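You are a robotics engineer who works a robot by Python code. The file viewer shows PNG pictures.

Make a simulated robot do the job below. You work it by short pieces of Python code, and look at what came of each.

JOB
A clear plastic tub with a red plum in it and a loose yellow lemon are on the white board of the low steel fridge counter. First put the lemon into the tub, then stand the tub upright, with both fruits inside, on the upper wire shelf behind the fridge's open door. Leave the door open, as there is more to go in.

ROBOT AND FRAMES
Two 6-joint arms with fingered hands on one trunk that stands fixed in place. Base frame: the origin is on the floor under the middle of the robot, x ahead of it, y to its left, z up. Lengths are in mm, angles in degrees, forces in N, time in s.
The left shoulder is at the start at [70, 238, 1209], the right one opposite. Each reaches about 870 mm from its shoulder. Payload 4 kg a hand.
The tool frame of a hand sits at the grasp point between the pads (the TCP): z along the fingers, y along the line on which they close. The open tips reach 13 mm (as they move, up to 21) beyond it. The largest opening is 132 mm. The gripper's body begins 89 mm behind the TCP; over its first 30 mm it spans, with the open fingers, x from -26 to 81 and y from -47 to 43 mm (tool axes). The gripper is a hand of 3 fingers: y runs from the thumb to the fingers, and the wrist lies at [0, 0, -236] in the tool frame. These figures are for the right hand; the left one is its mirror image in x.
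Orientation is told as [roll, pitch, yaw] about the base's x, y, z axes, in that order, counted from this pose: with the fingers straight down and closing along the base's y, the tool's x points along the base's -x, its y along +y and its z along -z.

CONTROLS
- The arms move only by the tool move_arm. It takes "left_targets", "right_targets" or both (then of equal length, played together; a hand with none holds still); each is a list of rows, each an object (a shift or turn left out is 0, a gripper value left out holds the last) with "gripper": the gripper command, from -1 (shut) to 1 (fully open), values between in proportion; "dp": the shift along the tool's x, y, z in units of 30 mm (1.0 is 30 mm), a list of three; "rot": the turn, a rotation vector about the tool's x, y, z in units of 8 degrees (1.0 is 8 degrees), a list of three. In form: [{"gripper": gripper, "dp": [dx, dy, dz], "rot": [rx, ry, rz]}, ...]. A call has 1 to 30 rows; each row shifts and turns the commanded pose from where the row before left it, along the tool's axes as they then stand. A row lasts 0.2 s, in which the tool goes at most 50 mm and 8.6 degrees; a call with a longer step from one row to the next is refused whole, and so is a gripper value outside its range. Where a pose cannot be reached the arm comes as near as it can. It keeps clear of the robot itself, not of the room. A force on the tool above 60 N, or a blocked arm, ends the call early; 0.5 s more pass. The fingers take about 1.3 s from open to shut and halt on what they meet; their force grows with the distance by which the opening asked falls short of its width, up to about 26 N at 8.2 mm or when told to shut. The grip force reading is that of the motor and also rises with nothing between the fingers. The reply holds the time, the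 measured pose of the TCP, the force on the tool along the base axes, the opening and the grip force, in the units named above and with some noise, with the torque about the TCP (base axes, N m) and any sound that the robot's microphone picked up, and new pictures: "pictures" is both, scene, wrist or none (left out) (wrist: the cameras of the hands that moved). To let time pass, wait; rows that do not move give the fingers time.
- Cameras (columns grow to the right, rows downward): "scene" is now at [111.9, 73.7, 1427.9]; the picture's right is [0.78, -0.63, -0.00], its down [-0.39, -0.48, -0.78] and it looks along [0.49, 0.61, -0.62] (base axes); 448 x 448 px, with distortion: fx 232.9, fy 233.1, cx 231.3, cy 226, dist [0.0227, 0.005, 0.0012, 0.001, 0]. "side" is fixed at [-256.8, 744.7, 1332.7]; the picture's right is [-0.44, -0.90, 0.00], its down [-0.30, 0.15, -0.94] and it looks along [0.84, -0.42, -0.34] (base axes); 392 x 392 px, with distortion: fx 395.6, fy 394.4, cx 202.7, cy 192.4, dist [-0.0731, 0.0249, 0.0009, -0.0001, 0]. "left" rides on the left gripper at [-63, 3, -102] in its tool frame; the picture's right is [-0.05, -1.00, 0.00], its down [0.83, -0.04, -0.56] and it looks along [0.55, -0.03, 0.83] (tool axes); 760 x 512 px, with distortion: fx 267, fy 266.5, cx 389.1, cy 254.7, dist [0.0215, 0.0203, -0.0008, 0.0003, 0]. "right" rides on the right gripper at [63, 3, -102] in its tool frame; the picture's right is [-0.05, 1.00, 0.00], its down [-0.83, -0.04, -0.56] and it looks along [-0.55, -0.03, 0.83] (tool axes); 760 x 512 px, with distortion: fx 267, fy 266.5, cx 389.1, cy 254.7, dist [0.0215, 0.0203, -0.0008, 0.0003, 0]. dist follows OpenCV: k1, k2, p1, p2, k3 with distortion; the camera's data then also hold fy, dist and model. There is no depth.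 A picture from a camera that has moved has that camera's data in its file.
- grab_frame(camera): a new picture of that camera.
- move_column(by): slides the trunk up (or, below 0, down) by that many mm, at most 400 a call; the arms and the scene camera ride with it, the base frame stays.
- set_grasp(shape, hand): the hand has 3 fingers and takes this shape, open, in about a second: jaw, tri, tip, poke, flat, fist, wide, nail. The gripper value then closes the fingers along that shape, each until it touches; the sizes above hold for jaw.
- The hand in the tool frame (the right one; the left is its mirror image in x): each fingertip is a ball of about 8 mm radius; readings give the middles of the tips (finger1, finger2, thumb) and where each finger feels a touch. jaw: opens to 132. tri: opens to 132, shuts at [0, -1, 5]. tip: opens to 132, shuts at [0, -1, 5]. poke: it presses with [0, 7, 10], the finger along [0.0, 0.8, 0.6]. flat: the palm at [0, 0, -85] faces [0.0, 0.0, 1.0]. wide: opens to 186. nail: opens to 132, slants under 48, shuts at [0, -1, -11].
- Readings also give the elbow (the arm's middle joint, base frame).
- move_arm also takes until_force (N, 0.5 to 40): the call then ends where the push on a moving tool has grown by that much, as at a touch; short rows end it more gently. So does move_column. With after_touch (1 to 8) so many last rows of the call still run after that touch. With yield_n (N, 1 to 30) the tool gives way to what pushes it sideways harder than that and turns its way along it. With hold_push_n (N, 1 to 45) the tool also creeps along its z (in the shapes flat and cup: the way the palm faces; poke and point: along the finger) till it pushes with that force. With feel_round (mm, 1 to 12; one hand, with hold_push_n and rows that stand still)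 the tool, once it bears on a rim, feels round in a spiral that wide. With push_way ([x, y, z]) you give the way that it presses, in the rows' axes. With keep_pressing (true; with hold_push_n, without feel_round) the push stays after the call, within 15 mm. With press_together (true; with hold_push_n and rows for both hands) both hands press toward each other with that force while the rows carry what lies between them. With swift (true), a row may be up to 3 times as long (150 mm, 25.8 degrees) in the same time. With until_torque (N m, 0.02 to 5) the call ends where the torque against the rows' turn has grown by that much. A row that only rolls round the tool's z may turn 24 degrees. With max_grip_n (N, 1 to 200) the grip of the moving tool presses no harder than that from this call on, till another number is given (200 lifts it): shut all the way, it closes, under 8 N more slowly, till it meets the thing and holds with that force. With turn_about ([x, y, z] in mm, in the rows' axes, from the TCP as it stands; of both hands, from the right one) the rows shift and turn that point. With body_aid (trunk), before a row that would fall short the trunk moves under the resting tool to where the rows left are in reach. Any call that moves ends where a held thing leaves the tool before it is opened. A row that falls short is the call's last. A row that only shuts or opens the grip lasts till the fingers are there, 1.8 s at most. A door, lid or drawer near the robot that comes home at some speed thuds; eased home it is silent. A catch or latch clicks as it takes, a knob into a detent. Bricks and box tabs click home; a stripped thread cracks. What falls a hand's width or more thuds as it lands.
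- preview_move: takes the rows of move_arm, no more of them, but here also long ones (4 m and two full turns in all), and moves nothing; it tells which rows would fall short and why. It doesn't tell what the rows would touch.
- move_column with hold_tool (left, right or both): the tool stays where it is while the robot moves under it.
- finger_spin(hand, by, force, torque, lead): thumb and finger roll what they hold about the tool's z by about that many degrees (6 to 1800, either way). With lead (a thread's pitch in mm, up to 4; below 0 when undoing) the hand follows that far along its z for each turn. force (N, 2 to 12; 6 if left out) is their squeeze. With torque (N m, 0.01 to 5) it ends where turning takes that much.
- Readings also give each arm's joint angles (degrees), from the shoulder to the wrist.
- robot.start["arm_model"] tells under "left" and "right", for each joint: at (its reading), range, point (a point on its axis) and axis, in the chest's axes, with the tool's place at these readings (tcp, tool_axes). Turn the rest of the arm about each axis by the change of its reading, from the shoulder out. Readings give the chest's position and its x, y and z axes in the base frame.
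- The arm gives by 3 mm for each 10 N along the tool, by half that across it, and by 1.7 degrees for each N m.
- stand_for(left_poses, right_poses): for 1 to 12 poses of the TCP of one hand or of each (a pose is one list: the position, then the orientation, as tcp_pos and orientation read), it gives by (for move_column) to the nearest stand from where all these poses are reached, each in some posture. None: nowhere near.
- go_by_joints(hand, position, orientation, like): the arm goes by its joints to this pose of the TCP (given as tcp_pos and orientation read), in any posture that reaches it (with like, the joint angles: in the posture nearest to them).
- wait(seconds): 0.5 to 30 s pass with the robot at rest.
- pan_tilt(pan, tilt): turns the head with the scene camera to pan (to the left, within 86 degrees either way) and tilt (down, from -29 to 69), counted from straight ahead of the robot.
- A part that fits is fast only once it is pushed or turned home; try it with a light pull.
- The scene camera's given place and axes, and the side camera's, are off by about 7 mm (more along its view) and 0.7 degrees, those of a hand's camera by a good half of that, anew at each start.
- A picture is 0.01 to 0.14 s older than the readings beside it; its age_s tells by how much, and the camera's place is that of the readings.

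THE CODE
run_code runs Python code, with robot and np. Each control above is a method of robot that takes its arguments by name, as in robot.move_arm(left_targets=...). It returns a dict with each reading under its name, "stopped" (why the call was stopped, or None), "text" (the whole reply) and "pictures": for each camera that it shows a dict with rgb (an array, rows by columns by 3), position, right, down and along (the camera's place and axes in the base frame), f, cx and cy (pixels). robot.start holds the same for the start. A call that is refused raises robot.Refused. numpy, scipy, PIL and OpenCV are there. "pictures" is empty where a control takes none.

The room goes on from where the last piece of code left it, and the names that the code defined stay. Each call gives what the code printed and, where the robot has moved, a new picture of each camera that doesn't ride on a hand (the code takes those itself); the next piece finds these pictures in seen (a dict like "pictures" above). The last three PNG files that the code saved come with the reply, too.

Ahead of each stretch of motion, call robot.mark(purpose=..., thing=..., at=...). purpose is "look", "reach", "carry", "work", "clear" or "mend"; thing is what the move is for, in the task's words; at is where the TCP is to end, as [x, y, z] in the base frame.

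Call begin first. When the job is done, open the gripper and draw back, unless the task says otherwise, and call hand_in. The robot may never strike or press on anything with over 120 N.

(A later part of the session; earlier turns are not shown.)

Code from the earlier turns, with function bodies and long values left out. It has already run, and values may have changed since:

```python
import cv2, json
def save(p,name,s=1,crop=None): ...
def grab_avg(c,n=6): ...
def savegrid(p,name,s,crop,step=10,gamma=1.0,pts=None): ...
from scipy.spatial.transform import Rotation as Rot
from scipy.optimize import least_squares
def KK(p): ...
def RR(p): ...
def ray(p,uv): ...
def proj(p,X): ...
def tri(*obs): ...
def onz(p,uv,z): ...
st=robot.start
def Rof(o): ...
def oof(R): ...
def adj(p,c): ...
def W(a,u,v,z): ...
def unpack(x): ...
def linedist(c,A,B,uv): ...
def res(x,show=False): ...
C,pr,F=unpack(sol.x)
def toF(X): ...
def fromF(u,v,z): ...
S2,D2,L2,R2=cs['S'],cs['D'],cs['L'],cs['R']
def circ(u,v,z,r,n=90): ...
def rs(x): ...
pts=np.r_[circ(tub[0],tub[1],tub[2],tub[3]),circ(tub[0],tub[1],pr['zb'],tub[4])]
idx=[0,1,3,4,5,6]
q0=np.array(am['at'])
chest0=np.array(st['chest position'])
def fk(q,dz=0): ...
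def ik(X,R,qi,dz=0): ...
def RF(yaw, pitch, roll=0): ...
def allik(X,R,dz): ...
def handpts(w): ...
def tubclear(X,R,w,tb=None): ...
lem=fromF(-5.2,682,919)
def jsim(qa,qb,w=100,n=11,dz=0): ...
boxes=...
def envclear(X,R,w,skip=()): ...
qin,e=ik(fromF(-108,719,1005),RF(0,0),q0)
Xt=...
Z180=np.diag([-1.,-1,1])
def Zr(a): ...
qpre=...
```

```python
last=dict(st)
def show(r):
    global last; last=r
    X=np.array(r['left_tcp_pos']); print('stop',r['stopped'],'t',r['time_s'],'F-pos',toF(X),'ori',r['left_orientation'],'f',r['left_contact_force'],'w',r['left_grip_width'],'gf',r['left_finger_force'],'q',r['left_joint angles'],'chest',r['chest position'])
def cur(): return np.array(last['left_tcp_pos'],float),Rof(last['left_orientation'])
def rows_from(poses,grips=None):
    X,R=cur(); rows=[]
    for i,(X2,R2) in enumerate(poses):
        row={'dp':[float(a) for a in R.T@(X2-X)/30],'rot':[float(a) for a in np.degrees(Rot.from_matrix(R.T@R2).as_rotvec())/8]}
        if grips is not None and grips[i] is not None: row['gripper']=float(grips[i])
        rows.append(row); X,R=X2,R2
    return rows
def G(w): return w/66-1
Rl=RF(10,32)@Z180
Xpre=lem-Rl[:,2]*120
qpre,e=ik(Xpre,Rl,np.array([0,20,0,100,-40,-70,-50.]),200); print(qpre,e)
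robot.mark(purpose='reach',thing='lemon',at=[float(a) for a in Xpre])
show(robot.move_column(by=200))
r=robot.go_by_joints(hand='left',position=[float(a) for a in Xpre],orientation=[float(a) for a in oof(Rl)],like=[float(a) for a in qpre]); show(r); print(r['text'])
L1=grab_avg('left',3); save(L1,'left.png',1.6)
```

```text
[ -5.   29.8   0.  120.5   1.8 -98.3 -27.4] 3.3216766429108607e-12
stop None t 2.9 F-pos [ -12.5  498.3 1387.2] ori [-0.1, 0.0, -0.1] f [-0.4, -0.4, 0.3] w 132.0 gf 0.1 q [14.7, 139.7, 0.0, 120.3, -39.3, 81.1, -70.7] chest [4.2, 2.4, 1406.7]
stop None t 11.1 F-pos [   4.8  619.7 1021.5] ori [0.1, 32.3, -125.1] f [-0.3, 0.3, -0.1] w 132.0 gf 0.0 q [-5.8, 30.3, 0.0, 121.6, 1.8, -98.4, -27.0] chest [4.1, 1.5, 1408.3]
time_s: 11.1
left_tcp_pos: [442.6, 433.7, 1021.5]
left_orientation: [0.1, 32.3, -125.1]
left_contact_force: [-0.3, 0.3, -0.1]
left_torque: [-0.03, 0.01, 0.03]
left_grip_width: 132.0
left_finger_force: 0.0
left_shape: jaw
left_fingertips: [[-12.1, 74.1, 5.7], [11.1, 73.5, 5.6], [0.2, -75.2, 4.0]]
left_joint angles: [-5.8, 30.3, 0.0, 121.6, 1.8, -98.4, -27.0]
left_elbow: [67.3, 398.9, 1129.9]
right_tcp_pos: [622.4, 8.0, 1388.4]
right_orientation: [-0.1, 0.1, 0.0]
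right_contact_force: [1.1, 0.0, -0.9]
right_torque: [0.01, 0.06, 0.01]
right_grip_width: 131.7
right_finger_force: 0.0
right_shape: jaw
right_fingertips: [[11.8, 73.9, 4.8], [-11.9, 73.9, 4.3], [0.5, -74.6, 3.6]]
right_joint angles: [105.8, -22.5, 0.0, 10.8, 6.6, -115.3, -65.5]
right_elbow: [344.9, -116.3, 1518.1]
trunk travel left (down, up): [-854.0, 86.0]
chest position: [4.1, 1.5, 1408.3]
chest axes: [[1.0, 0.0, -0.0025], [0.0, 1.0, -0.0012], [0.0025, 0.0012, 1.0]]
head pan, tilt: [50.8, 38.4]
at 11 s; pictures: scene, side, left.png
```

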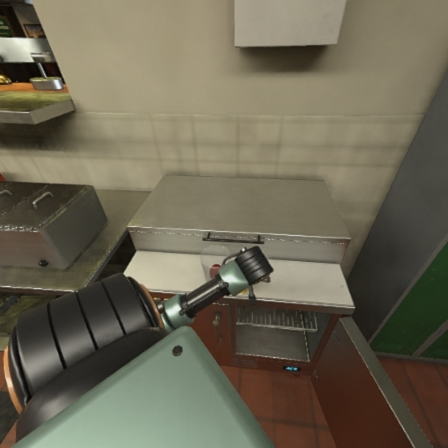

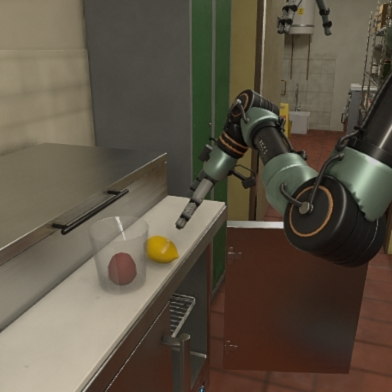

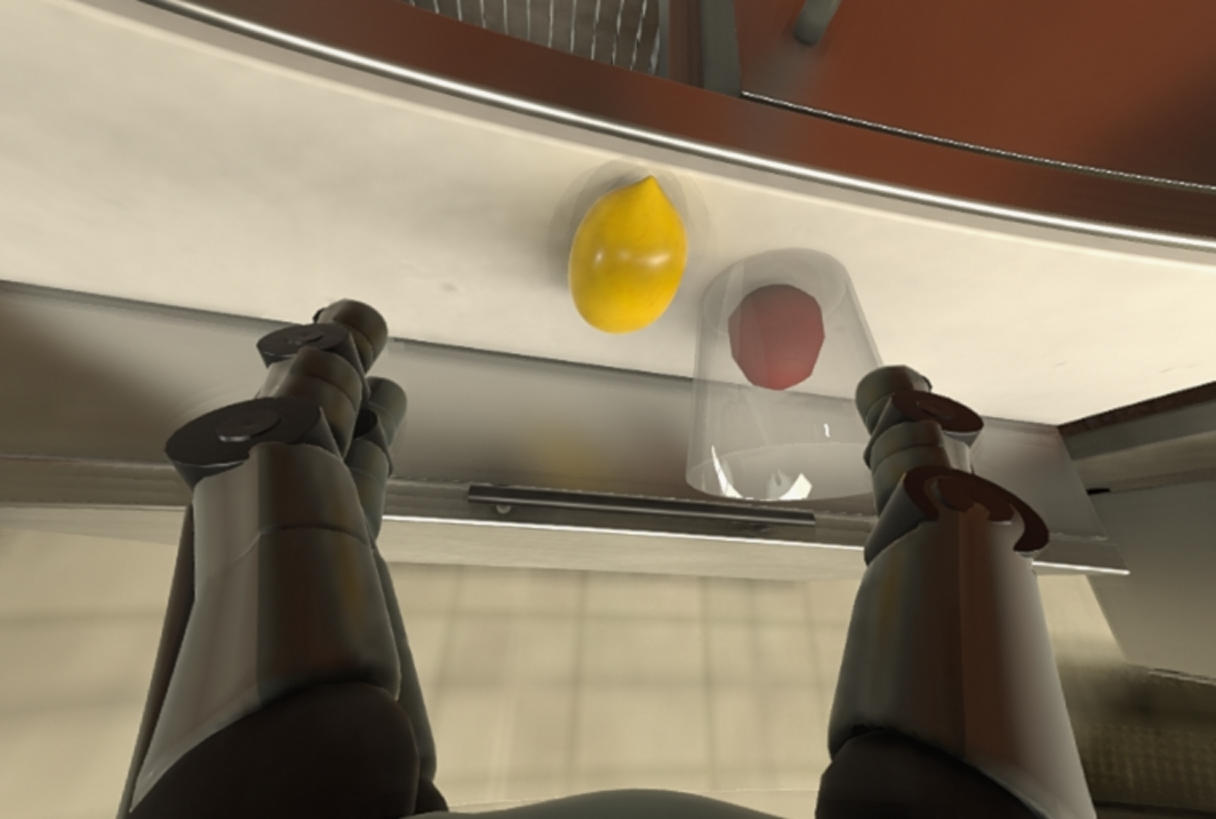

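```python
L1a=adj(L1,C['L'])
print('lem',proj(L1a,lem),proj(L1,lem),'tip',proj(L1a,F['tip']),'plum',proj(L1a,F['plum']))
hsv=cv2.cvtColor(L1['rgb'],cv2.COLOR_RGB2HSV); m=((hsv[...,0]>18)&(hsv[...,0]<32)&(hsv[...,1]>170)&(hsv[...,2]>110)).astype(np.uint8)
cn=max(cv2.findContours(m,0,1)[0],key=cv2.contourArea); el=cv2.fitEllipse(cn); print(el)
X,e=tri((L1a,el[0]),(S2,(243.3,241.8)),(D2,(161,249))); print(toF(X),e, el[1][0]*((X-L1a['position'])@L1a['along'])/267)
savegrid(L1,'a.png',4,(330,80,600,340),step=20,pts=proj(L1a,np.r_[pts,[lem,F['tip'],F['plum']]]))
```

```text
lem [[392.2 167.2]] [[389.1 167.1]] tip [[405.7 113.8]] plum [[482.9 211.9]]
((392.82489013671875, 161.09640502929688), (66.25586700439453, 94.3374252319336), 15.482935905456543)
[ -4.9 680.4 918.2] [3.0, 2.3, 0.7] 54.62060340326775
at 11 s; pictures: a.png
```

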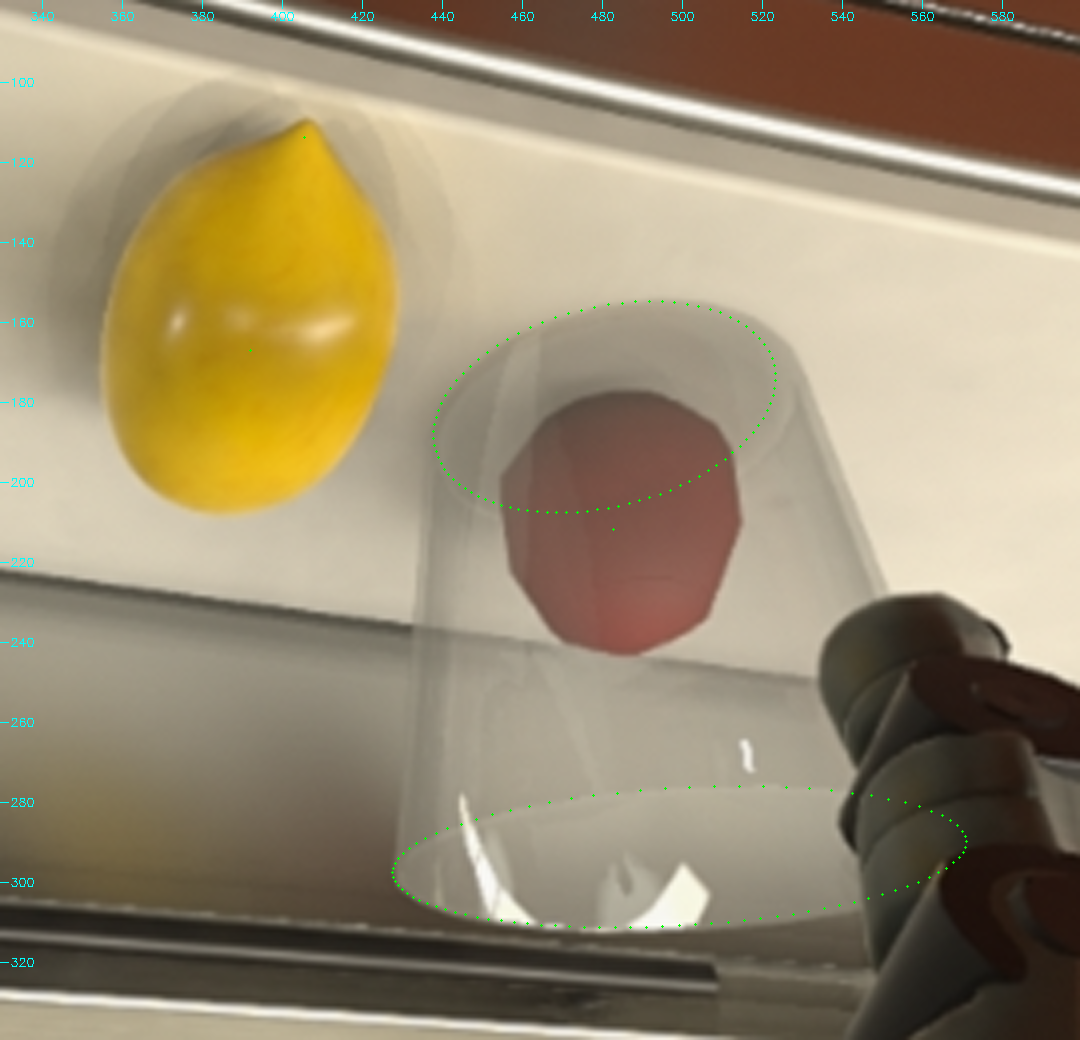

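```python
lem=fromF(-5,681.5,918.5)
Xg=lem-Rl[:,2]*11.5
X0,R0=cur()
poses=[(X0+(Xg-X0)*t,Rl) for t in (.1,.28,.52,.75,.92,1,1,1)]
robot.mark(purpose='reach',thing='lemon',at=[float(a) for a in Xg])
r=robot.move_arm(left_targets=rows_from(poses,[G(80)]*7+[-1]),max_grip_n=10,pictures='wrist'); show(r); print(r['text'])
save(r['pictures']['left'],'left.png',1.5)
save(grab_avg('side',3),'side.png',5,(60,150,260,330))
```

```text
stop None t 14.5 F-pos [ -2.4 675.  925. ] ori [0.0, 31.7, -125.3] f [-0.3, -1.2, -0.2] w 48.6 gf 9.6 q [-3.1, 27.7, 0.0, 99.8, 0.4, -79.2, -29.5] chest [4.5, 1.8, 1408.2]
time_s: 14.5
left_tcp_pos: [476.8, 477.8, 925.0]
left_orientation: [0.0, 31.7, -125.3]
left_contact_force: [-0.3, -1.2, -0.2]
left_mean force: [0.04, -0.01, 0.06]
left_torque: [-0.02, -0.01, 0.02]
left_grip_width: 48.6
left_finger_force: 9.6
left_shape: jaw
left_fingertips: [[-11.7, 28.8, 4.0], [12.3, 32.1, 5.4], [0.0, -35.2, 4.0]]
left_touch: [[-10.3, 23.4, 6.6], [11.0, 26.9, 8.1], [-0.1, -28.1, 3.7]]
left_joint angles: [-3.1, 27.7, 0.0, 99.8, 0.4, -79.2, -29.5]
left_elbow: [85.7, 386.7, 1124.8]
right_tcp_pos: [622.7, 8.2, 1388.3]
right_orientation: [-0.1, 0.1, 0.0]
right_contact_force: [0.7, 0.5, 0.0]
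right_mean force: [0.17, 0.07, -0.02]
right_torque: [0.02, -0.01, 0.0]
right_grip_width: 131.7
right_finger_force: 0.0
right_shape: jaw
right_fingertips: [[11.8, 73.9, 4.8], [-11.9, 73.9, 4.3], [0.5, -74.6, 3.6]]
right_joint angles: [105.8, -22.5, 0.0, 10.8, 6.6, -115.3, -65.5]
right_elbow: [344.9, -116.3, 1518.1]
left joints allow a turn about the tool's z of: [140.0, -200.0]
trunk travel left (down, up): [-854.0, 86.0]
chest position: [4.5, 1.8, 1408.2]
chest axes: [[1.0, 0.0, -0.0028], [0.0, 1.0, -0.0013], [0.0028, 0.0013, 1.0]]
head pan, tilt: [50.8, 38.4]
at 15 s; pictures: scene, side, left.png, side.png
```

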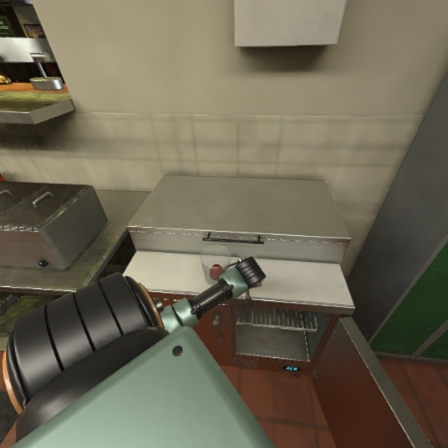

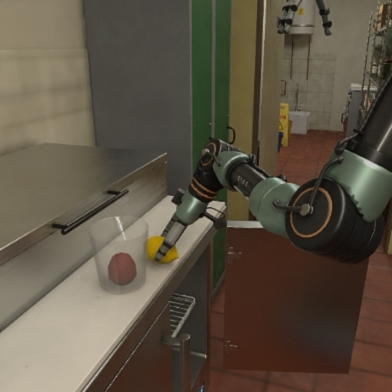

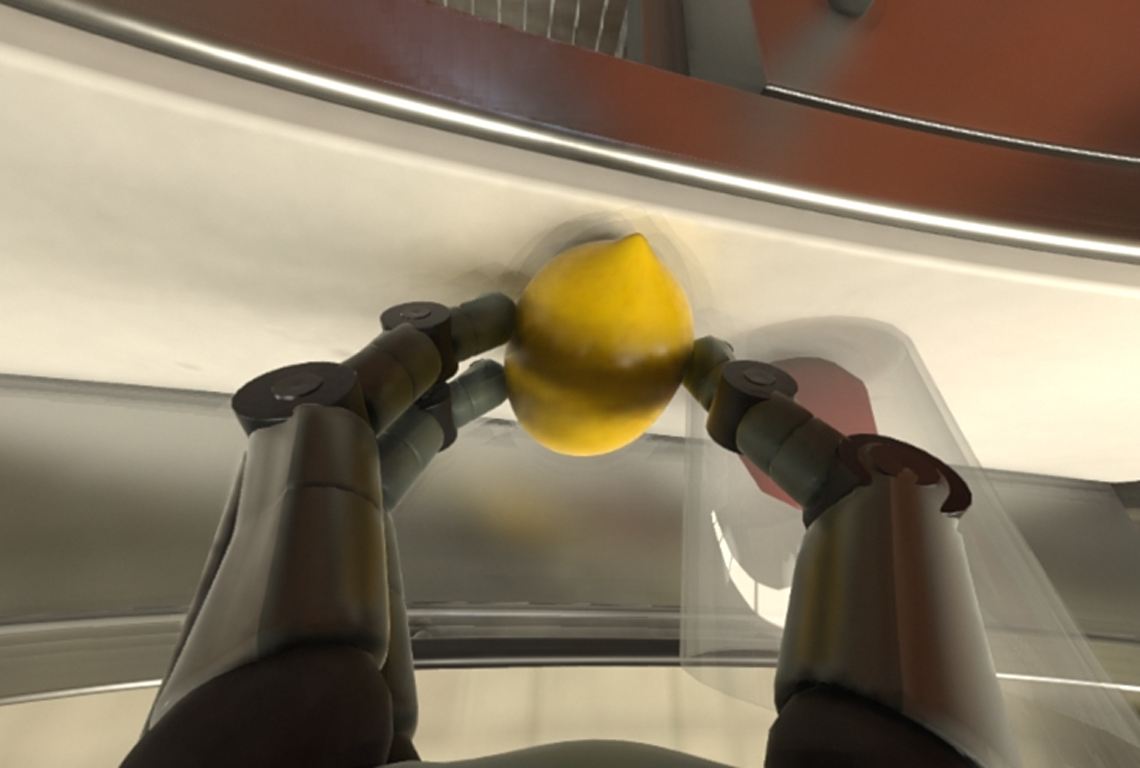

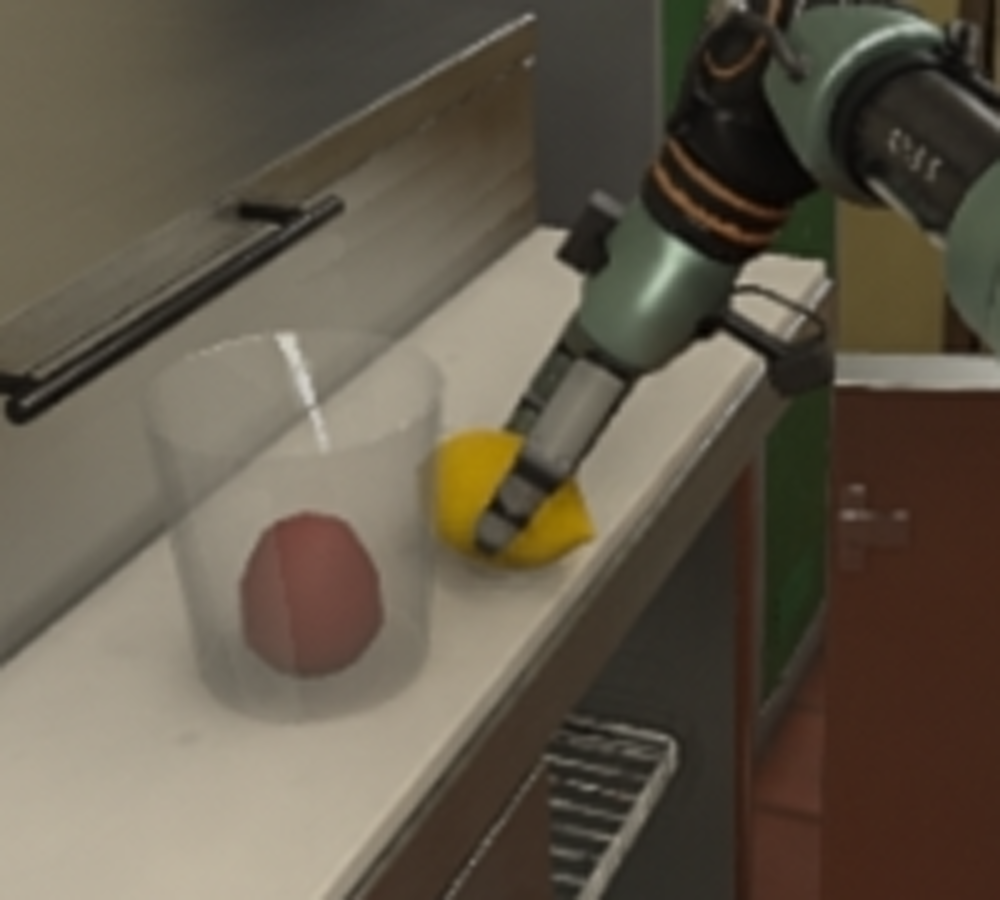

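```python
Lg=adj(r['pictures']['left'],C['L']); X,R=cur()
def ontool(p,uv,x):
    o,d=ray(p,uv); o=R.T@(o-X); d=R.T@d; return o+d*(x-o[0])/d[0]
for n,uv,x in (('f mid',(196.7,255.3),-23),('f mid out',(155,268),-22),('f dist',(278.7,209.3),-21),('f dist out',(254,213),-20),('t mid',(598,303),-12),('t mid out',(647,330),-11),('t dist',(505,251),-10),('t dist out',(531,258),-9)):
    print(n,ontool(Lg,uv,x))
Dn=adj(grab_avg('side',3),C['D'])
Xl,e=tri((Lg,(399,232)),(Dn,(162,249.5))); print(toF(Xl),R.T@(Xl-X),e)
Xp,e=tri((Lg,(426,156)),(Dn,(178.3,257))); print('tip',R.T@(Xp-X),e)
```

```text
f mid [-23.   52.3 -47.1]
f mid out [-22.   59.3 -51.7]
f dist [-21.   43.9 -13.1]
f dist out [-20.   52.1 -15.2]
t mid [-12.  -57.4 -46.5]
t mid out [-11.  -64.7 -54.8]
t dist [-10.  -42.1 -17. ]
t dist out [ -9.  -51.4 -19.6]
[ -5.1 678.1 917.1] [-1.2 -2.1  8.6] [0.9, 0.9]
tip [-39.4  -9.   -1.9] [0.8, 0.8]
at 15 s; pictures: none, as the robot has not moved
```

```python
from scipy.interpolate import PchipInterpolator, CubicSpline
from scipy.spatial.transform import Slerp
def handpts(w):
    yt=w/2+8; k=(w-49)/83; out=[]
    for x,sg in ((12,1),(-12,1),(0,-1)):
        ch=[(np.array([x,sg*yt,5]),8.5),(np.array([x,sg*(43+k*28),-15]),12),(np.array([x,sg*(55+k*3),-46]),15),(np.array([x,sg*30,-88]),16)]
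        for (p,r),(p2,r2) in zip(ch[:-1],ch[1:]):
            for t in np.linspace(0,1,4): out.append(np.r_[p+(p2-p)*t,r+(r2-r)*t])
    out+=[[-63,3,-102,22],[40,0,-130,22],[0,0,-125,45],[0,0,-170,42],[0,0,-236,60]]
    return np.array(out+EXTRA)
EXTRA=[[-1,-2,8.6,30],[-18,-4,3,22],[14,0,14,22]]
tub=np.array([-108.3,719.3,1011,57,44])
def smooth(way,n,ease=True):
    # way: list of (u,v,z,yaw,pitch,spin); returns n poses at even pace, eased at both ends
    way=np.array(way,float); d=np.sqrt((np.diff(way[:,:3],axis=0)**2).sum(1)+((np.diff(way[:,3:],axis=0)*5.8)**2).sum(1))
    s=np.r_[0,np.cumsum(d)]; f=PchipInterpolator(s/s[-1],way)
    wts=np.ones(n)
    if ease: wts[0]=wts[-1]=.45; wts[1]=wts[-2]=.85
    return [(fromF(*p[:3]),RF(p[3],p[4])@Zr(p[5])) for p in f(np.cumsum(wts)/wts.sum())]
def check(poses,w,dz=None,skip=()):
    q=np.array(last['left_joint angles']); dz=last['chest position'][2]-chest0[2] if dz is None else dz
    for row,(X,R) in zip(rows_from(poses),poses):
        q,e=ik(X,R,q,dz); print(toF(X),'step',round(np.linalg.norm(row['dp'])*30),round(np.linalg.norm(row['rot'])*8,1),'q',q[idx].round(),round(e),'tub',round(tubclear(X,R,w)[0],1),envclear(X,R,w,skip))
p=toF(cur()[0])
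way=[(*p,10,32,180),(p[0]+2,p[1]-3,975,10,29,176),(-8,680,1040,6,19,162),(-50,700,1072,2,8,148),(-108.3,719.3,1066,0,0,135)]
poses=smooth(way,10); check(poses,49)
```

```text
[ -1.2 673.3 945.3] step 20 1.6 q [ -2.  29. 102.   2. -83. -28.] 0 tub 26.7 (17.4, 'top')
[ -0.4 672.  977.6] step 32 3.8 q [ -0.  33. 106.   8. -89. -25.] 0 tub 26.4 (49.5, 'top')
[  -1.9  673.9 1007.1] step 30 5.4 q [  2.  38. 107.  17. -94. -20.] 0 tub 24.2 (71.2, 'lidhandle')
[  -5.7  677.8 1030.9] step 24 5.8 q [  5.  44. 107.  27. -97. -15.] 0 tub 22.5 (68.1, 'lidhandle')
[ -12.5  682.9 1048.9] step 20 5.8 q [  7.  48. 105.  36. -98. -11.] 0 tub 22.6 (64.0, 'lidhandle')
[ -29.   691.  1064.8] step 24 6.0 q [  9.  54. 102.  46. -99.  -8.] 0 tub 21.9 (58.3, 'lidhandle')
[ -49.7  699.9 1072. ] step 24 6.0 q [ 10.  59.  97.  53. -98.  -6.] 0 tub 22.4 (52.3, 'lidhandle')
[ -72.4  708.2 1071.5] step 24 5.9 q [ 10.  62.  92.  59. -98.  -6.] 0 tub 25.5 (45.4, 'lidhandle')
[ -95.2  715.4 1068.9] step 24 5.1 q [ 10.  64.  87.  62. -97.  -6.] 0 tub 35.7 (37.3, 'lidhandle')
[-108.3  719.3 1066. ] step 14 2.7 q [ 10.  64.  84.  63. -97.  -6.] 0 tub 37.4 (31.7, 'lidhandle')
at 15 s; pictures: none, as the robot has not moved
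```

```python
way=[(*p,10,32,180),(p[0]+2,p[1]-3,975,10,29,183),(-8,680,1040,6,19,198),(-50,700,1072,2,8,212),(-108.3,719.3,1066,0,0,225)]
poses=smooth(way,10)
way2=[(-108.3,719.3,1005,0,0,225),(-108.3,719,1062,0,3,228),(-105,670,1090,2,28,260),(-102,610,1050,4,62,315),(-99,605,985,5,86,354),(-100,625,970,5,90,360)]
EXTRA_=EXTRA
check(poses,49); EXTRA=[]
q=np.array([10,64,0,84,63,-97,-96.])
for X,R in smooth(way2,24):
    q,e=ik(X,R,q,199); print(toF(X),q[idx].round(),round(e),round(tubclear(X,R,100)[0],1),envclear(X,R,100))
EXTRA=EXTRA_
```

```text
[ -1.2 673.3 946.3] step 21 1.1 q [ -2.  29. 102.   3. -83. -31.] 0 tub 25.4 (18.4, 'top')
[ -0.4 672.  979.1] step 33 3.5 q [ -0.  33. 106.   9. -89. -33.] 0 tub 21.4 (51.2, 'top')
[  -2.   673.9 1007.9] step 29 7.1 q [  2.  38. 107.  17. -94. -38.] 0 tub 16.8 (70.5, 'lidhandle')
[  -5.6  677.8 1030.7] step 23 9.1 q [  5.  44. 107.  27. -97. -45.] 0 tub 19.9 (67.3, 'lidhandle')
[ -12.2  682.8 1048.5] step 20 8.5 q [  7.  48. 105.  36. -98. -52.] 0 tub 21.8 (63.3, 'lidhandle')
[ -28.7  690.9 1064.5] step 24 8.5 q [  9.  54. 102.  46. -99. -60.] 0 tub 21.5 (57.7, 'lidhandle')
[ -49.5  699.8 1072. ] step 24 8.2 q [ 10.  59.  97.  53. -98. -70.] 0 tub 22.6 (51.9, 'lidhandle')
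[ -72.3  708.1 1071.5] step 24 7.7 q [ 10.  61.  92.  59. -98. -81.] 0 tub 26.3 (45.2, 'lidhandle')
[ -95.2  715.4 1068.9] step 24 6.3 q [ 10.  63.  87.  62. -97. -90.] 0 tub 33.4 (38.8, 'lidhandle')
[-108.3  719.3 1066. ] step 14 3.2 q [ 10.  64.  84.  63. -97. -96.] 0 tub 37.4 (35.1, 'lidhandle')
[-108.3  719.3 1027.9] [  8.  61.  82.  59. -93. -98.] 0 2.9 (11.1, 'lidhandle')
[-108.3  719.  1060.7] [  6.  67.  87.  65. -92. -96.] 0 33.8 (20.5, 'lidhandle')
[-108.1  716.1 1070.9] [ -1.  74.  92.  69. -85. -94.] 0 41.1 (30.1, 'lidhandle')
[-107.6  708.3 1078.6] [-17.  90.  98.  79. -68. -90.] 5 45.4 (42.6, 'lidhandle')
[-106.8  697.4 1084.3] [-17.  90. 103.  72. -68. -89.] 20 48.5 (56.2, 'lidhandle')
[-106.   685.6 1088. ] [-18.  90. 108.  64. -69. -87.] 32 51.4 (69.8, 'lidhandle')
[-105.3  674.7 1089.8] [-21.  90. 114.  55. -70. -84.] 40 53.8 (82.0, 'lidhandle')
[-104.8  666.1 1089.8] [-23.  90. 119.  46. -72. -82.] 44 55.1 (91.4, 'lidhandle')
[-104.4  657.5 1088.2] [-27.  90. 124.  38. -73. -81.] 44 56.3 (100.0, 'lidhandle')
[-104.   648.6 1085.3] [-32.  90. 127.  29. -75. -80.] 42 58.0 (108.3, 'lidhandle')
[-103.7  639.7 1081.1] [-36.  90. 131.  20. -78. -80.] 37 60.1 (116.3, 'lidhandle')
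[-103.4  631.4 1076. ] [-41.  90. 133.  12. -80. -81.] 29 62.5 (123.9, 'lidhandle')
[-103.1  623.8 1070.2] [-46.  90. 134.   5. -82. -83.] 20 64.6 (131.0, 'lidhandle')
[-102.8  617.5 1063.8] [-51.  90. 135.  -2. -83. -86.] 9 66.1 (126.0, 'top')
[-102.4  612.8 1057.2] [ -49.   76.  135.  -12.  -83. -103.] 0 66.6 (120.4, 'top')
[-102.   610.1 1050.5] [ -44.   57.  133.  -25.  -79. -124.] 0 65.7 (114.8, 'top')
[-101.5  608.8 1043.1] [ -42.   46.  130.  -35.  -74. -136.] 0 63.9 (109.0, 'top')
[-100.9  607.6 1034. ] [ -41.   37.  126.  -44.  -68. -145.] 0 62.3 (102.6, 'top')
[-100.3  606.6 1023.5] [ -40.   30.  122.  -54.  -63. -150.] 0 57.9 (95.9, 'top')
[ -99.7  605.8 1012. ] [ -38.   24.  117.  -64.  -59. -153.] 0 55.1 (89.0, 'top')
[-99.2 605.2 999.9] [ -37.   20.  112.  -73.  -56. -153.] 0 55.6 (82.3, 'top')
[-99.  605.  987.6] [ -35.   17.  106.  -83.  -55. -152.] 0 58.8 (75.7, 'top')
[-99.5 614.3 976.4] [ -32.   17.   99.  -89.  -55. -151.] 0 52.7 (66.4, 'top')
[-100.  625.  970.] [ -29.   17.   95.  -92.  -55. -150.] 0 43.8 (60.2, 'top')
at 15 s; pictures: none, as the robot has not moved
```

```python
poses=smooth(way,12)
rows=rows_from(poses); print(robot.preview_move(left_targets=rows)['text'])
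robot.mark(purpose='carry',thing='lemon',at=[float(a) for a in fromF(-108.3,719.3,1003)])
r=robot.move_arm(left_targets=rows,pictures='wrist'); show(r); print(r['left_fingertips'],r.get('left_touch'))
L3=adj(grab_avg('left',3),C['L']); D3=adj(grab_avg('side',3),C['D'])
pts=np.r_[circ(tub[0],tub[1],tub[2],tub[3]),circ(tub[0],tub[1],pr['zb'],tub[4])]
savegrid(L3,'a.png',2.5,(150,40,640,420),step=20,pts=proj(L3,pts))
savegrid(D3,'b.png',5,(40,110,220,310),pts=proj(D3,pts))
```

```text
every row is in reach
left fingertips at the last pose, as now bent (base frame): [[421.0, 555.0, 1063.0], [445.0, 552.0, 1063.0], [433.0, 619.0, 1064.0]]
stop None t 17.8 F-pos [-109.4  719.1 1067.8] ori [0.0, -0.1, 179.8] f [0.9, -1.2, -0.6] w 47.7 gf 9.7 q [7.8, 66.6, 0.0, 85.5, 66.0, -95.9, -94.3] chest [4.0, 3.0, 1408.9]
[[-11.7, 28.8, 4.0], [12.0, 31.1, 5.3], [0.2, -34.0, 4.0]] [[-9.5, 22.9, 5.9], [10.2, 26.2, 8.0], [-0.4, -28.1, 4.0]]
at 18 s; pictures: scene, side, a.png, b.png
```

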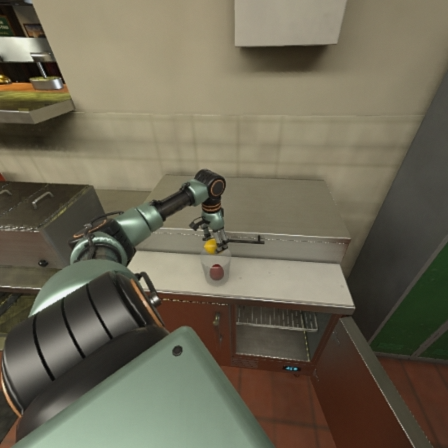

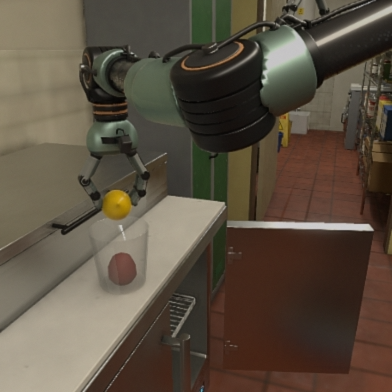

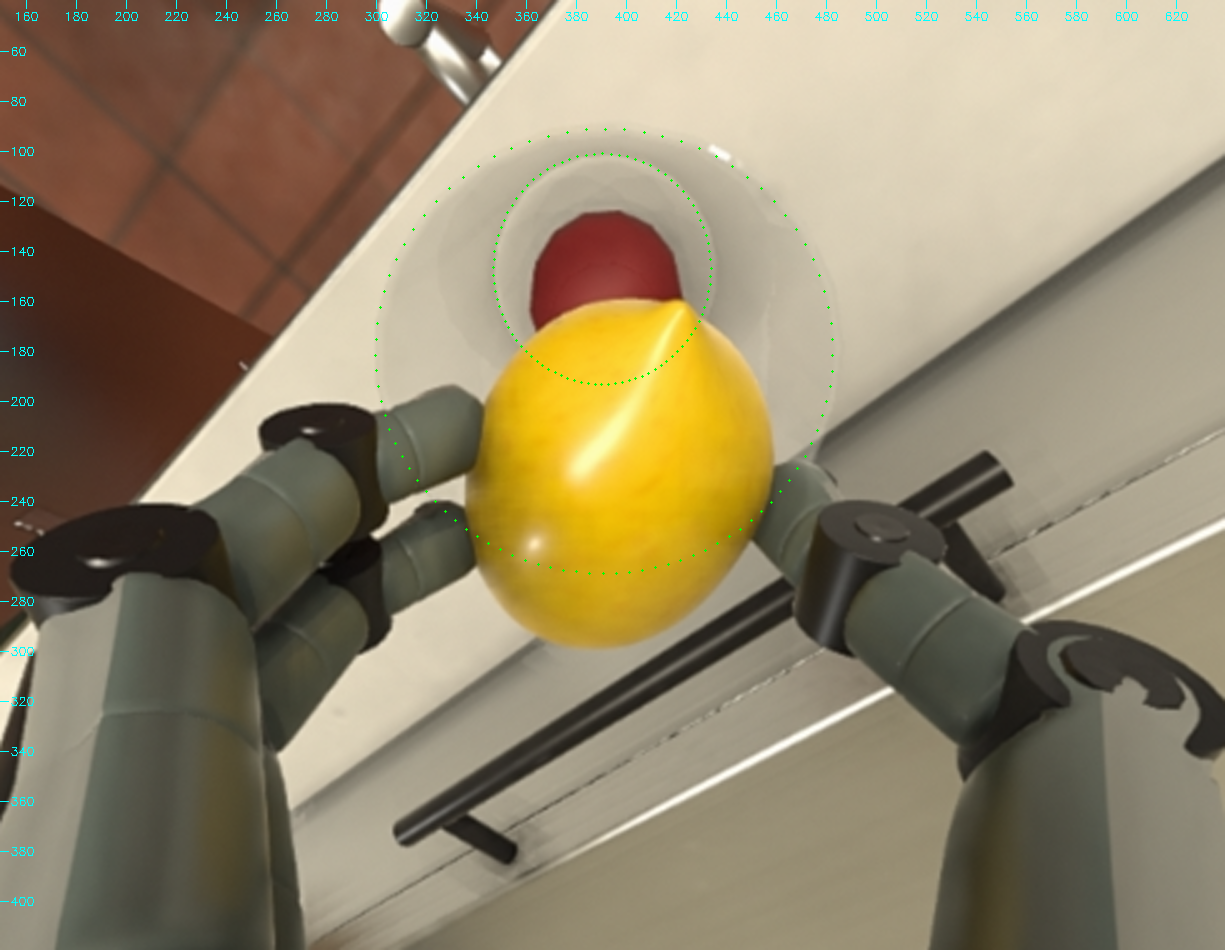

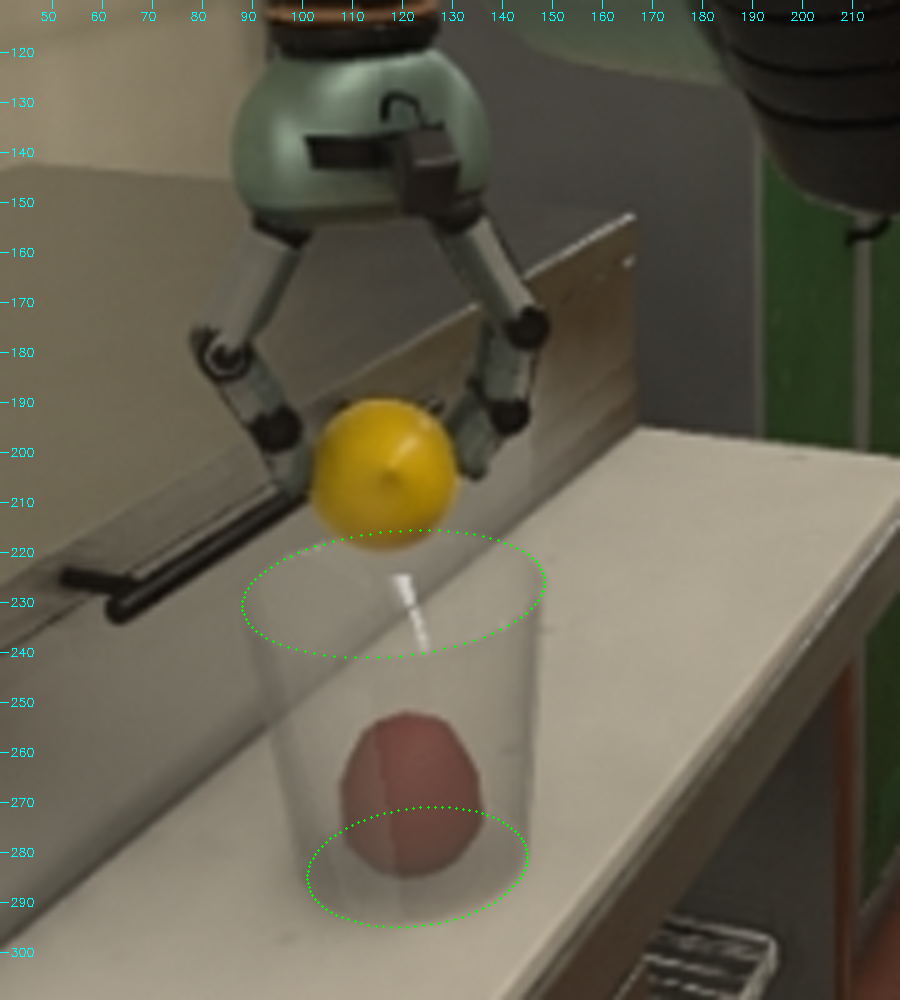

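```python
X0,R0=cur(); Rv=RF(0,0)@Zr(225)
Xin=fromF(-108.3,719.3,1001)+[0,2.2,0]
poses=[(np.r_[Xin[:2],z],Rv) for z in (1050,1030,1015,1006,1001)]
r=robot.move_arm(left_targets=rows_from(poses),until_force=3,pictures='wrist'); show(r); print(r['left_fingertips'],r.get('left_touch'))
L3=adj(grab_avg('left',3),C['L']); D3=adj(grab_avg('side',3),C['D'])
savegrid(L3,'a.png',2.2,(150,20,640,460),step=20,pts=proj(L3,pts))
savegrid(D3,'b.png',6,(50,150,200,310),pts=proj(D3,pts))
```

```text
stop None t 20.9 F-pos [-110.3  719.1 1002.9] ori [0.0, -0.2, 179.9] f [0.0, 0.9, -0.8] w 47.3 gf 10.9 q [7.2, 58.5, 0.0, 79.9, 57.7, -91.8, -98.7] chest [4.0, 3.0, 1408.9]
[[-11.7, 28.8, 4.0], [12.0, 31.1, 5.3], [0.2, -34.0, 4.0]] [[-10.3, 22.2, 6.8], [10.0, 24.9, 6.7], [0.5, -26.7, 3.9]]
at 21 s; pictures: scene, side, a.png, b.png
```

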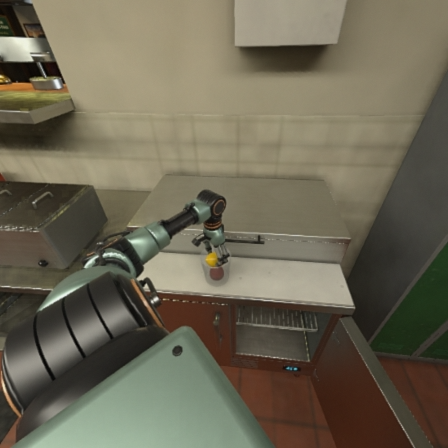

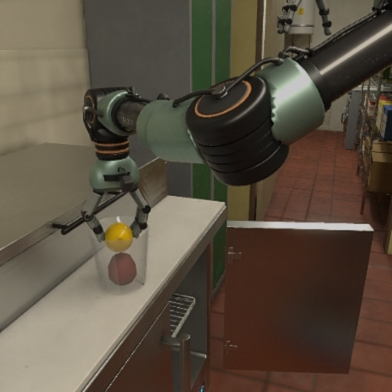

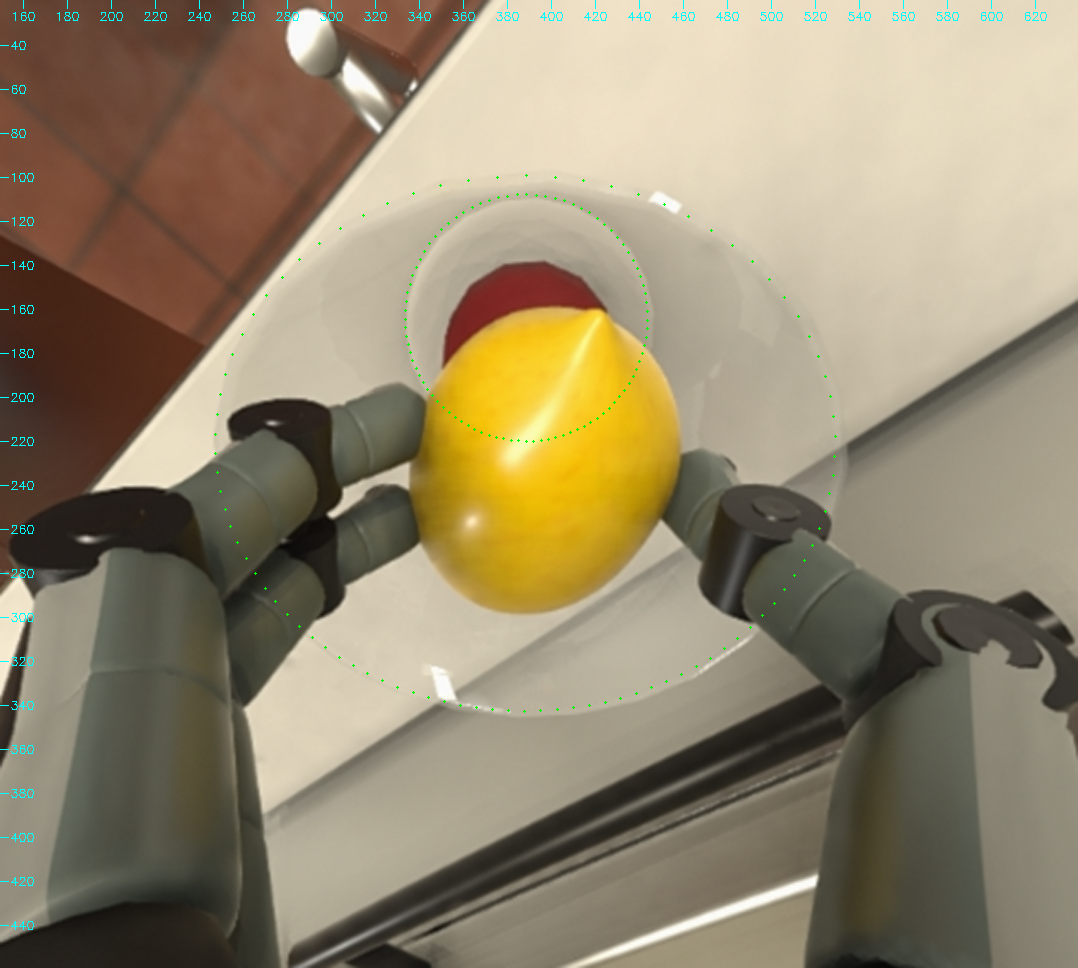

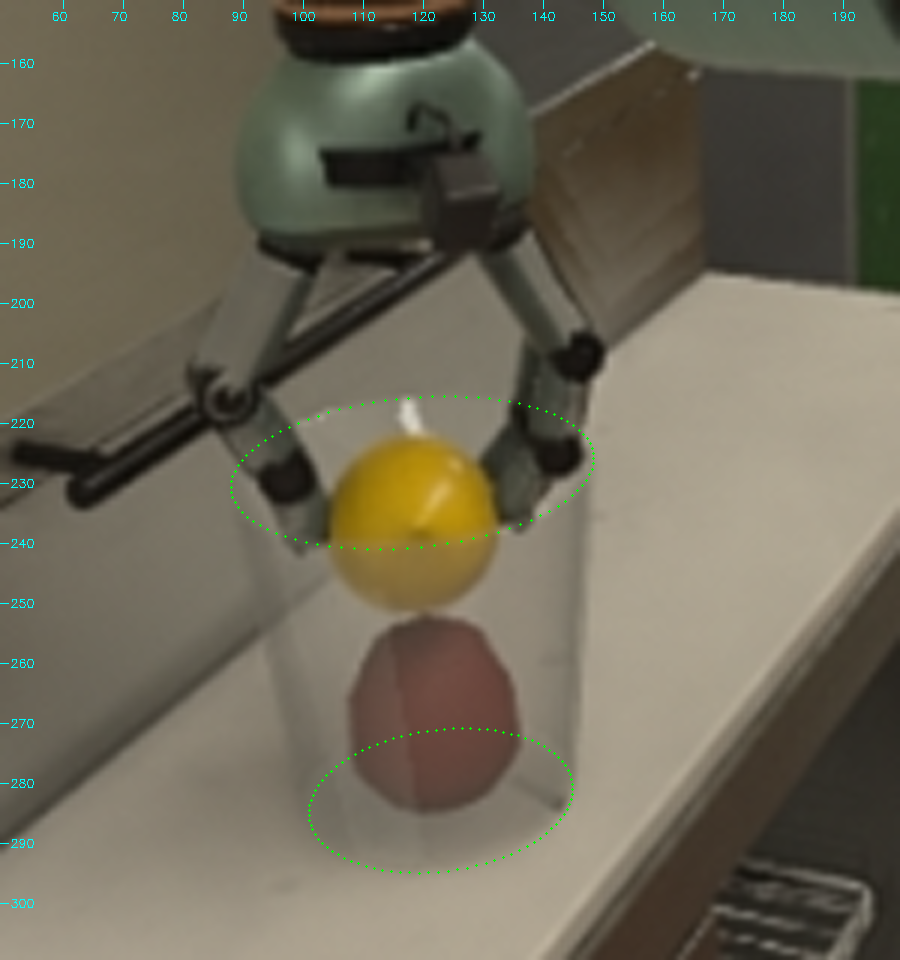

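```python
robot.mark(purpose='clear',thing='lemon',at=[float(a) for a in fromF(-110,719,1058)])
rows=[{'dp':[0,0,2.5/30]},{'gripper':G(59)},{},{'dp':[0,0,-8/30]},{'dp':[0,0,-20/30]},{'dp':[0,0,-20/30]},{'dp':[0,0,-10/30]}]
r=robot.move_arm(left_targets=rows,pictures='wrist'); show(r); print(r['text'][-300:])
L3=adj(grab_avg('left',3),C['L']); D3=adj(grab_avg('side',3),C['D'])
savegrid(L3,'a.png',2.2,(150,20,640,460),step=20,pts=proj(L3,pts))
savegrid(D3,'b.png',6,(50,150,200,310),pts=proj(D3,pts))
```

```text
stop None t 25.7 F-pos [-109.2  720.8 1054.8] ori [-0.1, -0.1, 179.8] f [0.0, 0.2, 1.0] w 57.7 gf 0.0 q [8.4, 64.4, 0.0, 83.9, 63.6, -95.7, -95.7] chest [4.0, 2.9, 1408.8]
 -115.3, -65.5]
right_elbow: [345.5, -114.5, 1519.3]
left joints allow a turn about the tool's z of: [70.0, -260.0]
trunk travel left (down, up): [-854.0, 86.0]
chest position: [4.0, 2.9, 1408.8]
chest axes: [[1.0, 0.0, -0.0029], [0.0, 1.0, -0.002], [0.0029, 0.002, 1.0]]
head pan, tilt: [50.8, 38.4]
at 26 s; pictures: scene, side, a.png, b.png
```

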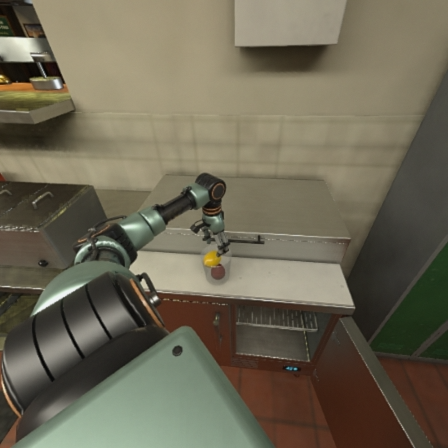

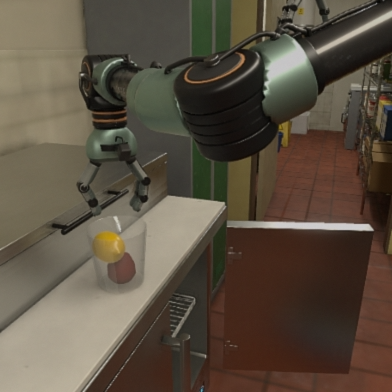

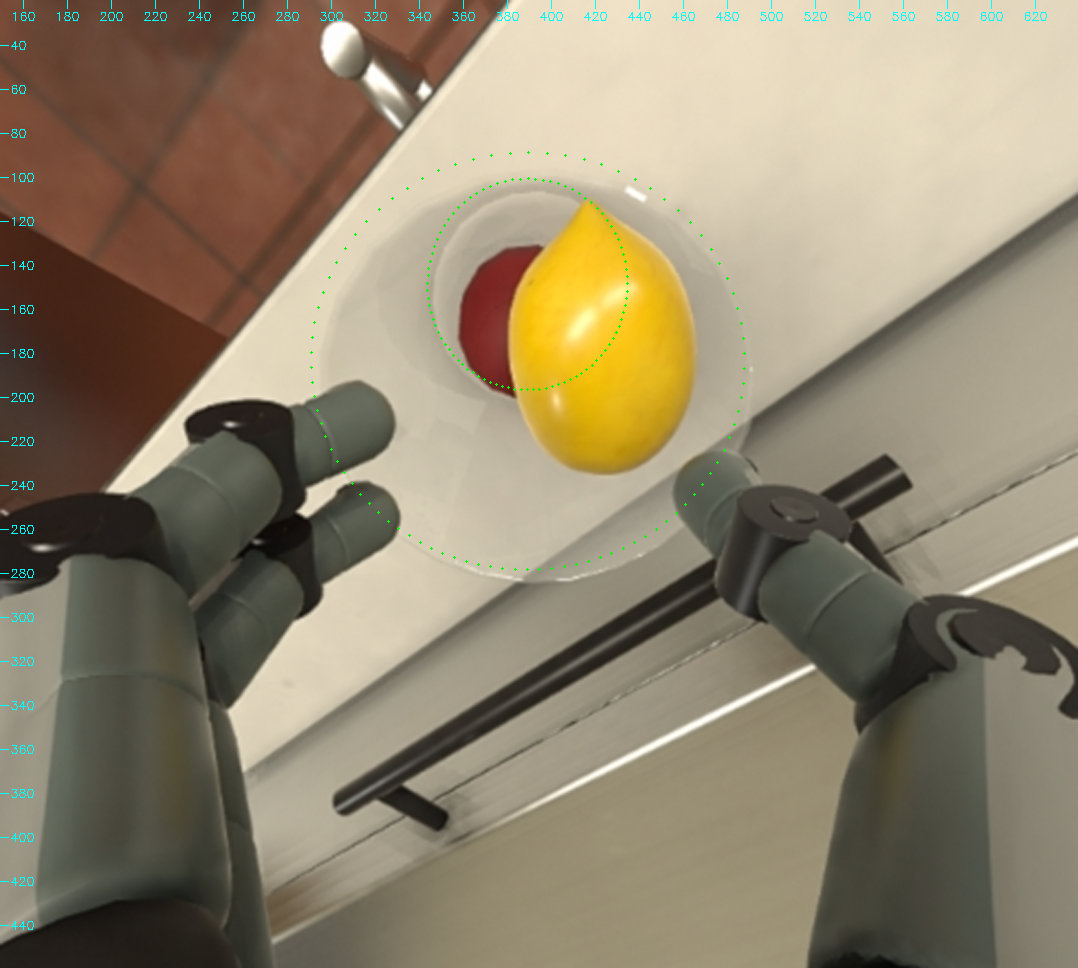

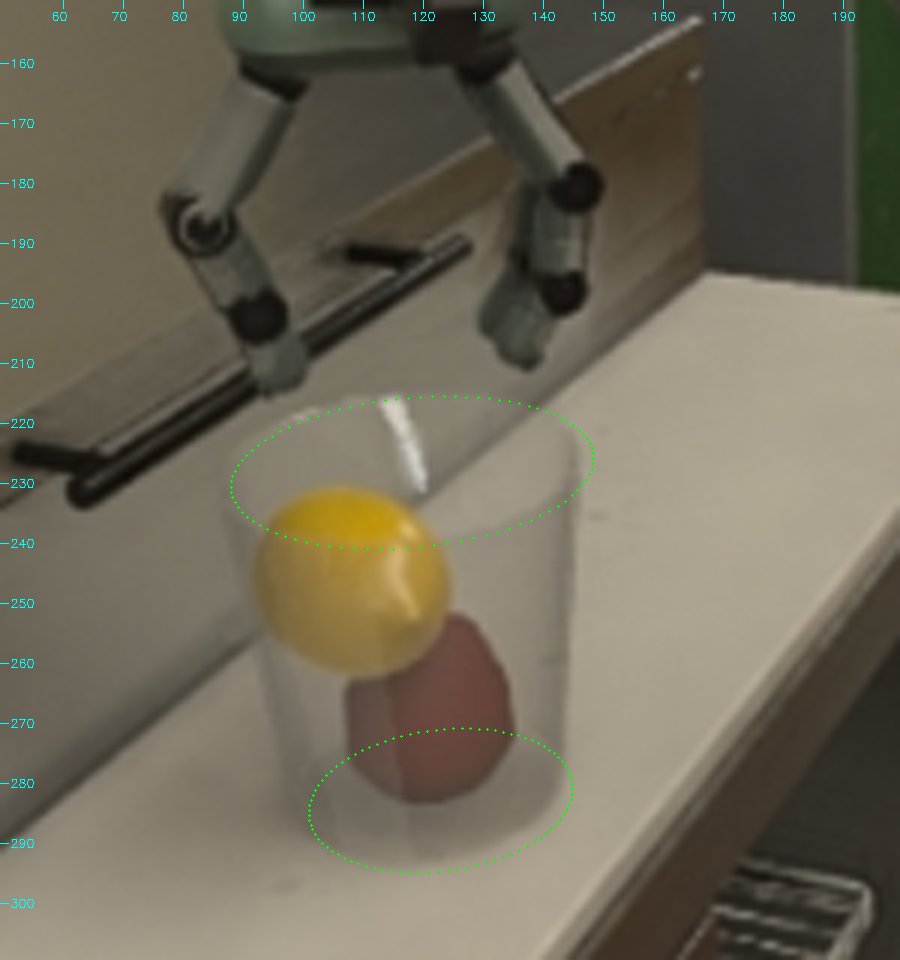

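```python
obs=[(L3,(295,190),1),(L3,(491.5,187),1),(L3,(402,283.5),1),(L3,(441,106),1),(L3,(483,235),1),(D3,(146,226),1),(L3,(392,106),0),(L3,(347,150),0),(D3,(118,292.5),0),(D3,(143,280),0)]
def rs2(x):
    return [np.hypot(*(toF(onz(c,uv,1011 if k else 889))[:2]-x[:2]))-(x[2] if k else x[3]) for c,uv,k in obs]
s=least_squares(rs2,[-108,722,57,44]); print(s.x,np.array(rs2(s.x)))
tub=np.array([s.x[0],s.x[1],1011,57,44]); EXTRA=[]
p=toF(cur()[0])
Rt=RF(8,90); Xt=fromF(tub[0],tub[1],972)
pre=toF(Xt-Rt[:,2]*100)
way2=[(*p,42,0,267),(-95,690,1066,38,17,280),(-85,635,1045,28,45,308),(-88,612,1000,15,74,341),(*pre,8,90,360)]
poses=smooth(way2,19); check(poses,132)
```

```text
[-106.9  724.5   58.    43.3] [ 0.1 -0.4 -0.8  1.2  1.5 -1.6  1.6  0.6 -3.   0.8]
[-106.6  716.  1057.6] step 6 3.6 q [  8.  64.  86.  61. -96. -96.] 0 tub 36.3 (13.1, 'lidhandle')
[-101.7  706.8 1062.2] step 11 7.0 q [  5.  65.  93.  57. -96. -95.] 0 tub 40.3 (25.1, 'lidhandle')
[ -97.   696.2 1065.4] step 12 8.3 q [  2.  65. 100.  52. -97. -96.] 0 tub 45.1 (37.8, 'lidhandle')
[ -93.8  685.6 1065.8] step 11 8.4 q [ -1.  64. 106.  45. -98. -98.] 0 tub 49.5 (48.1, 'lidhandle')
[ -91.1  674.2 1063.8] step 12 8.5 q [  -3.   61.  111.   37. -100. -101.] 0 tub 55.4 (57.4, 'lidhandle')
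[ -88.7  662.5 1060.2] step 12 8.6 q [  -6.   57.  116.   28. -103. -107.] 0 tub 62.7 (66.3, 'lidhandle')
[ -86.8  651.4 1055.4] step 12 8.7 q [  -8.   52.  119.   17. -104. -115.] 0 tub 70.3 (74.9, 'lidhandle')
[ -85.5  641.9 1050.1] step 11 8.7 q [ -10.   46.  122.    5. -104. -125.] 0 tub 69.8 (83.2, 'lidhandle')
[ -85.   634.8 1044.9] step 9 8.6 q [ -13.   40.  124.   -6. -102. -134.] 0 tub 63.4 (90.5, 'lidhandle')
[ -85.1  629.2 1039. ] step 8 8.6 q [ -16.   35.  124.  -17.  -98. -143.] 0 tub 57.8 (97.3, 'lidhandle')
[ -85.4  623.8 1032. ] step 9 8.6 q [ -19.   29.  124.  -27.  -92. -151.] 0 tub 52.9 (99.7, 'top')
[ -85.9  619.1 1024.2] step 9 8.5 q [ -23.   24.  123.  -36.  -85. -157.] 0 tub 49.6 (94.3, 'top')
[ -86.6  615.3 1016. ] step 9 8.4 q [ -25.   21.  121.  -45.  -78. -160.] 0 tub 48.7 (88.8, 'top')
[ -87.3  612.8 1007.6] step 9 8.3 q [ -27.   18.  118.  -53.  -71. -162.] 0 tub 50.3 (83.3, 'top')
[-88.1 612.  999.4] step 8 8.2 q [ -29.   16.  114.  -62.  -65. -162.] 0 tub 53.7 (78.2, 'top')
[-89.2 613.6 991.4] step 8 8.0 q [ -29.   15.  109.  -71.  -61. -161.] 0 tub 57.3 (73.0, 'top')
[-90.7 617.6 983. ] step 9 7.9 q [ -29.   14.  103.  -80.  -58. -158.] 0 tub 59.5 (68.1, 'top')
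[-92.2 622.5 975.9] step 9 6.6 q [ -28.   14.   98.  -87.  -57. -155.] 0 tub 59.2 (64.5, 'top')
[-93.  625.4 972. ] step 5 3.5 q [ -27.   14.   95.  -92.  -57. -153.] 0 tub 57.2 (63.1, 'top')
at 26 s; pictures: none, as the robot has not moved
```

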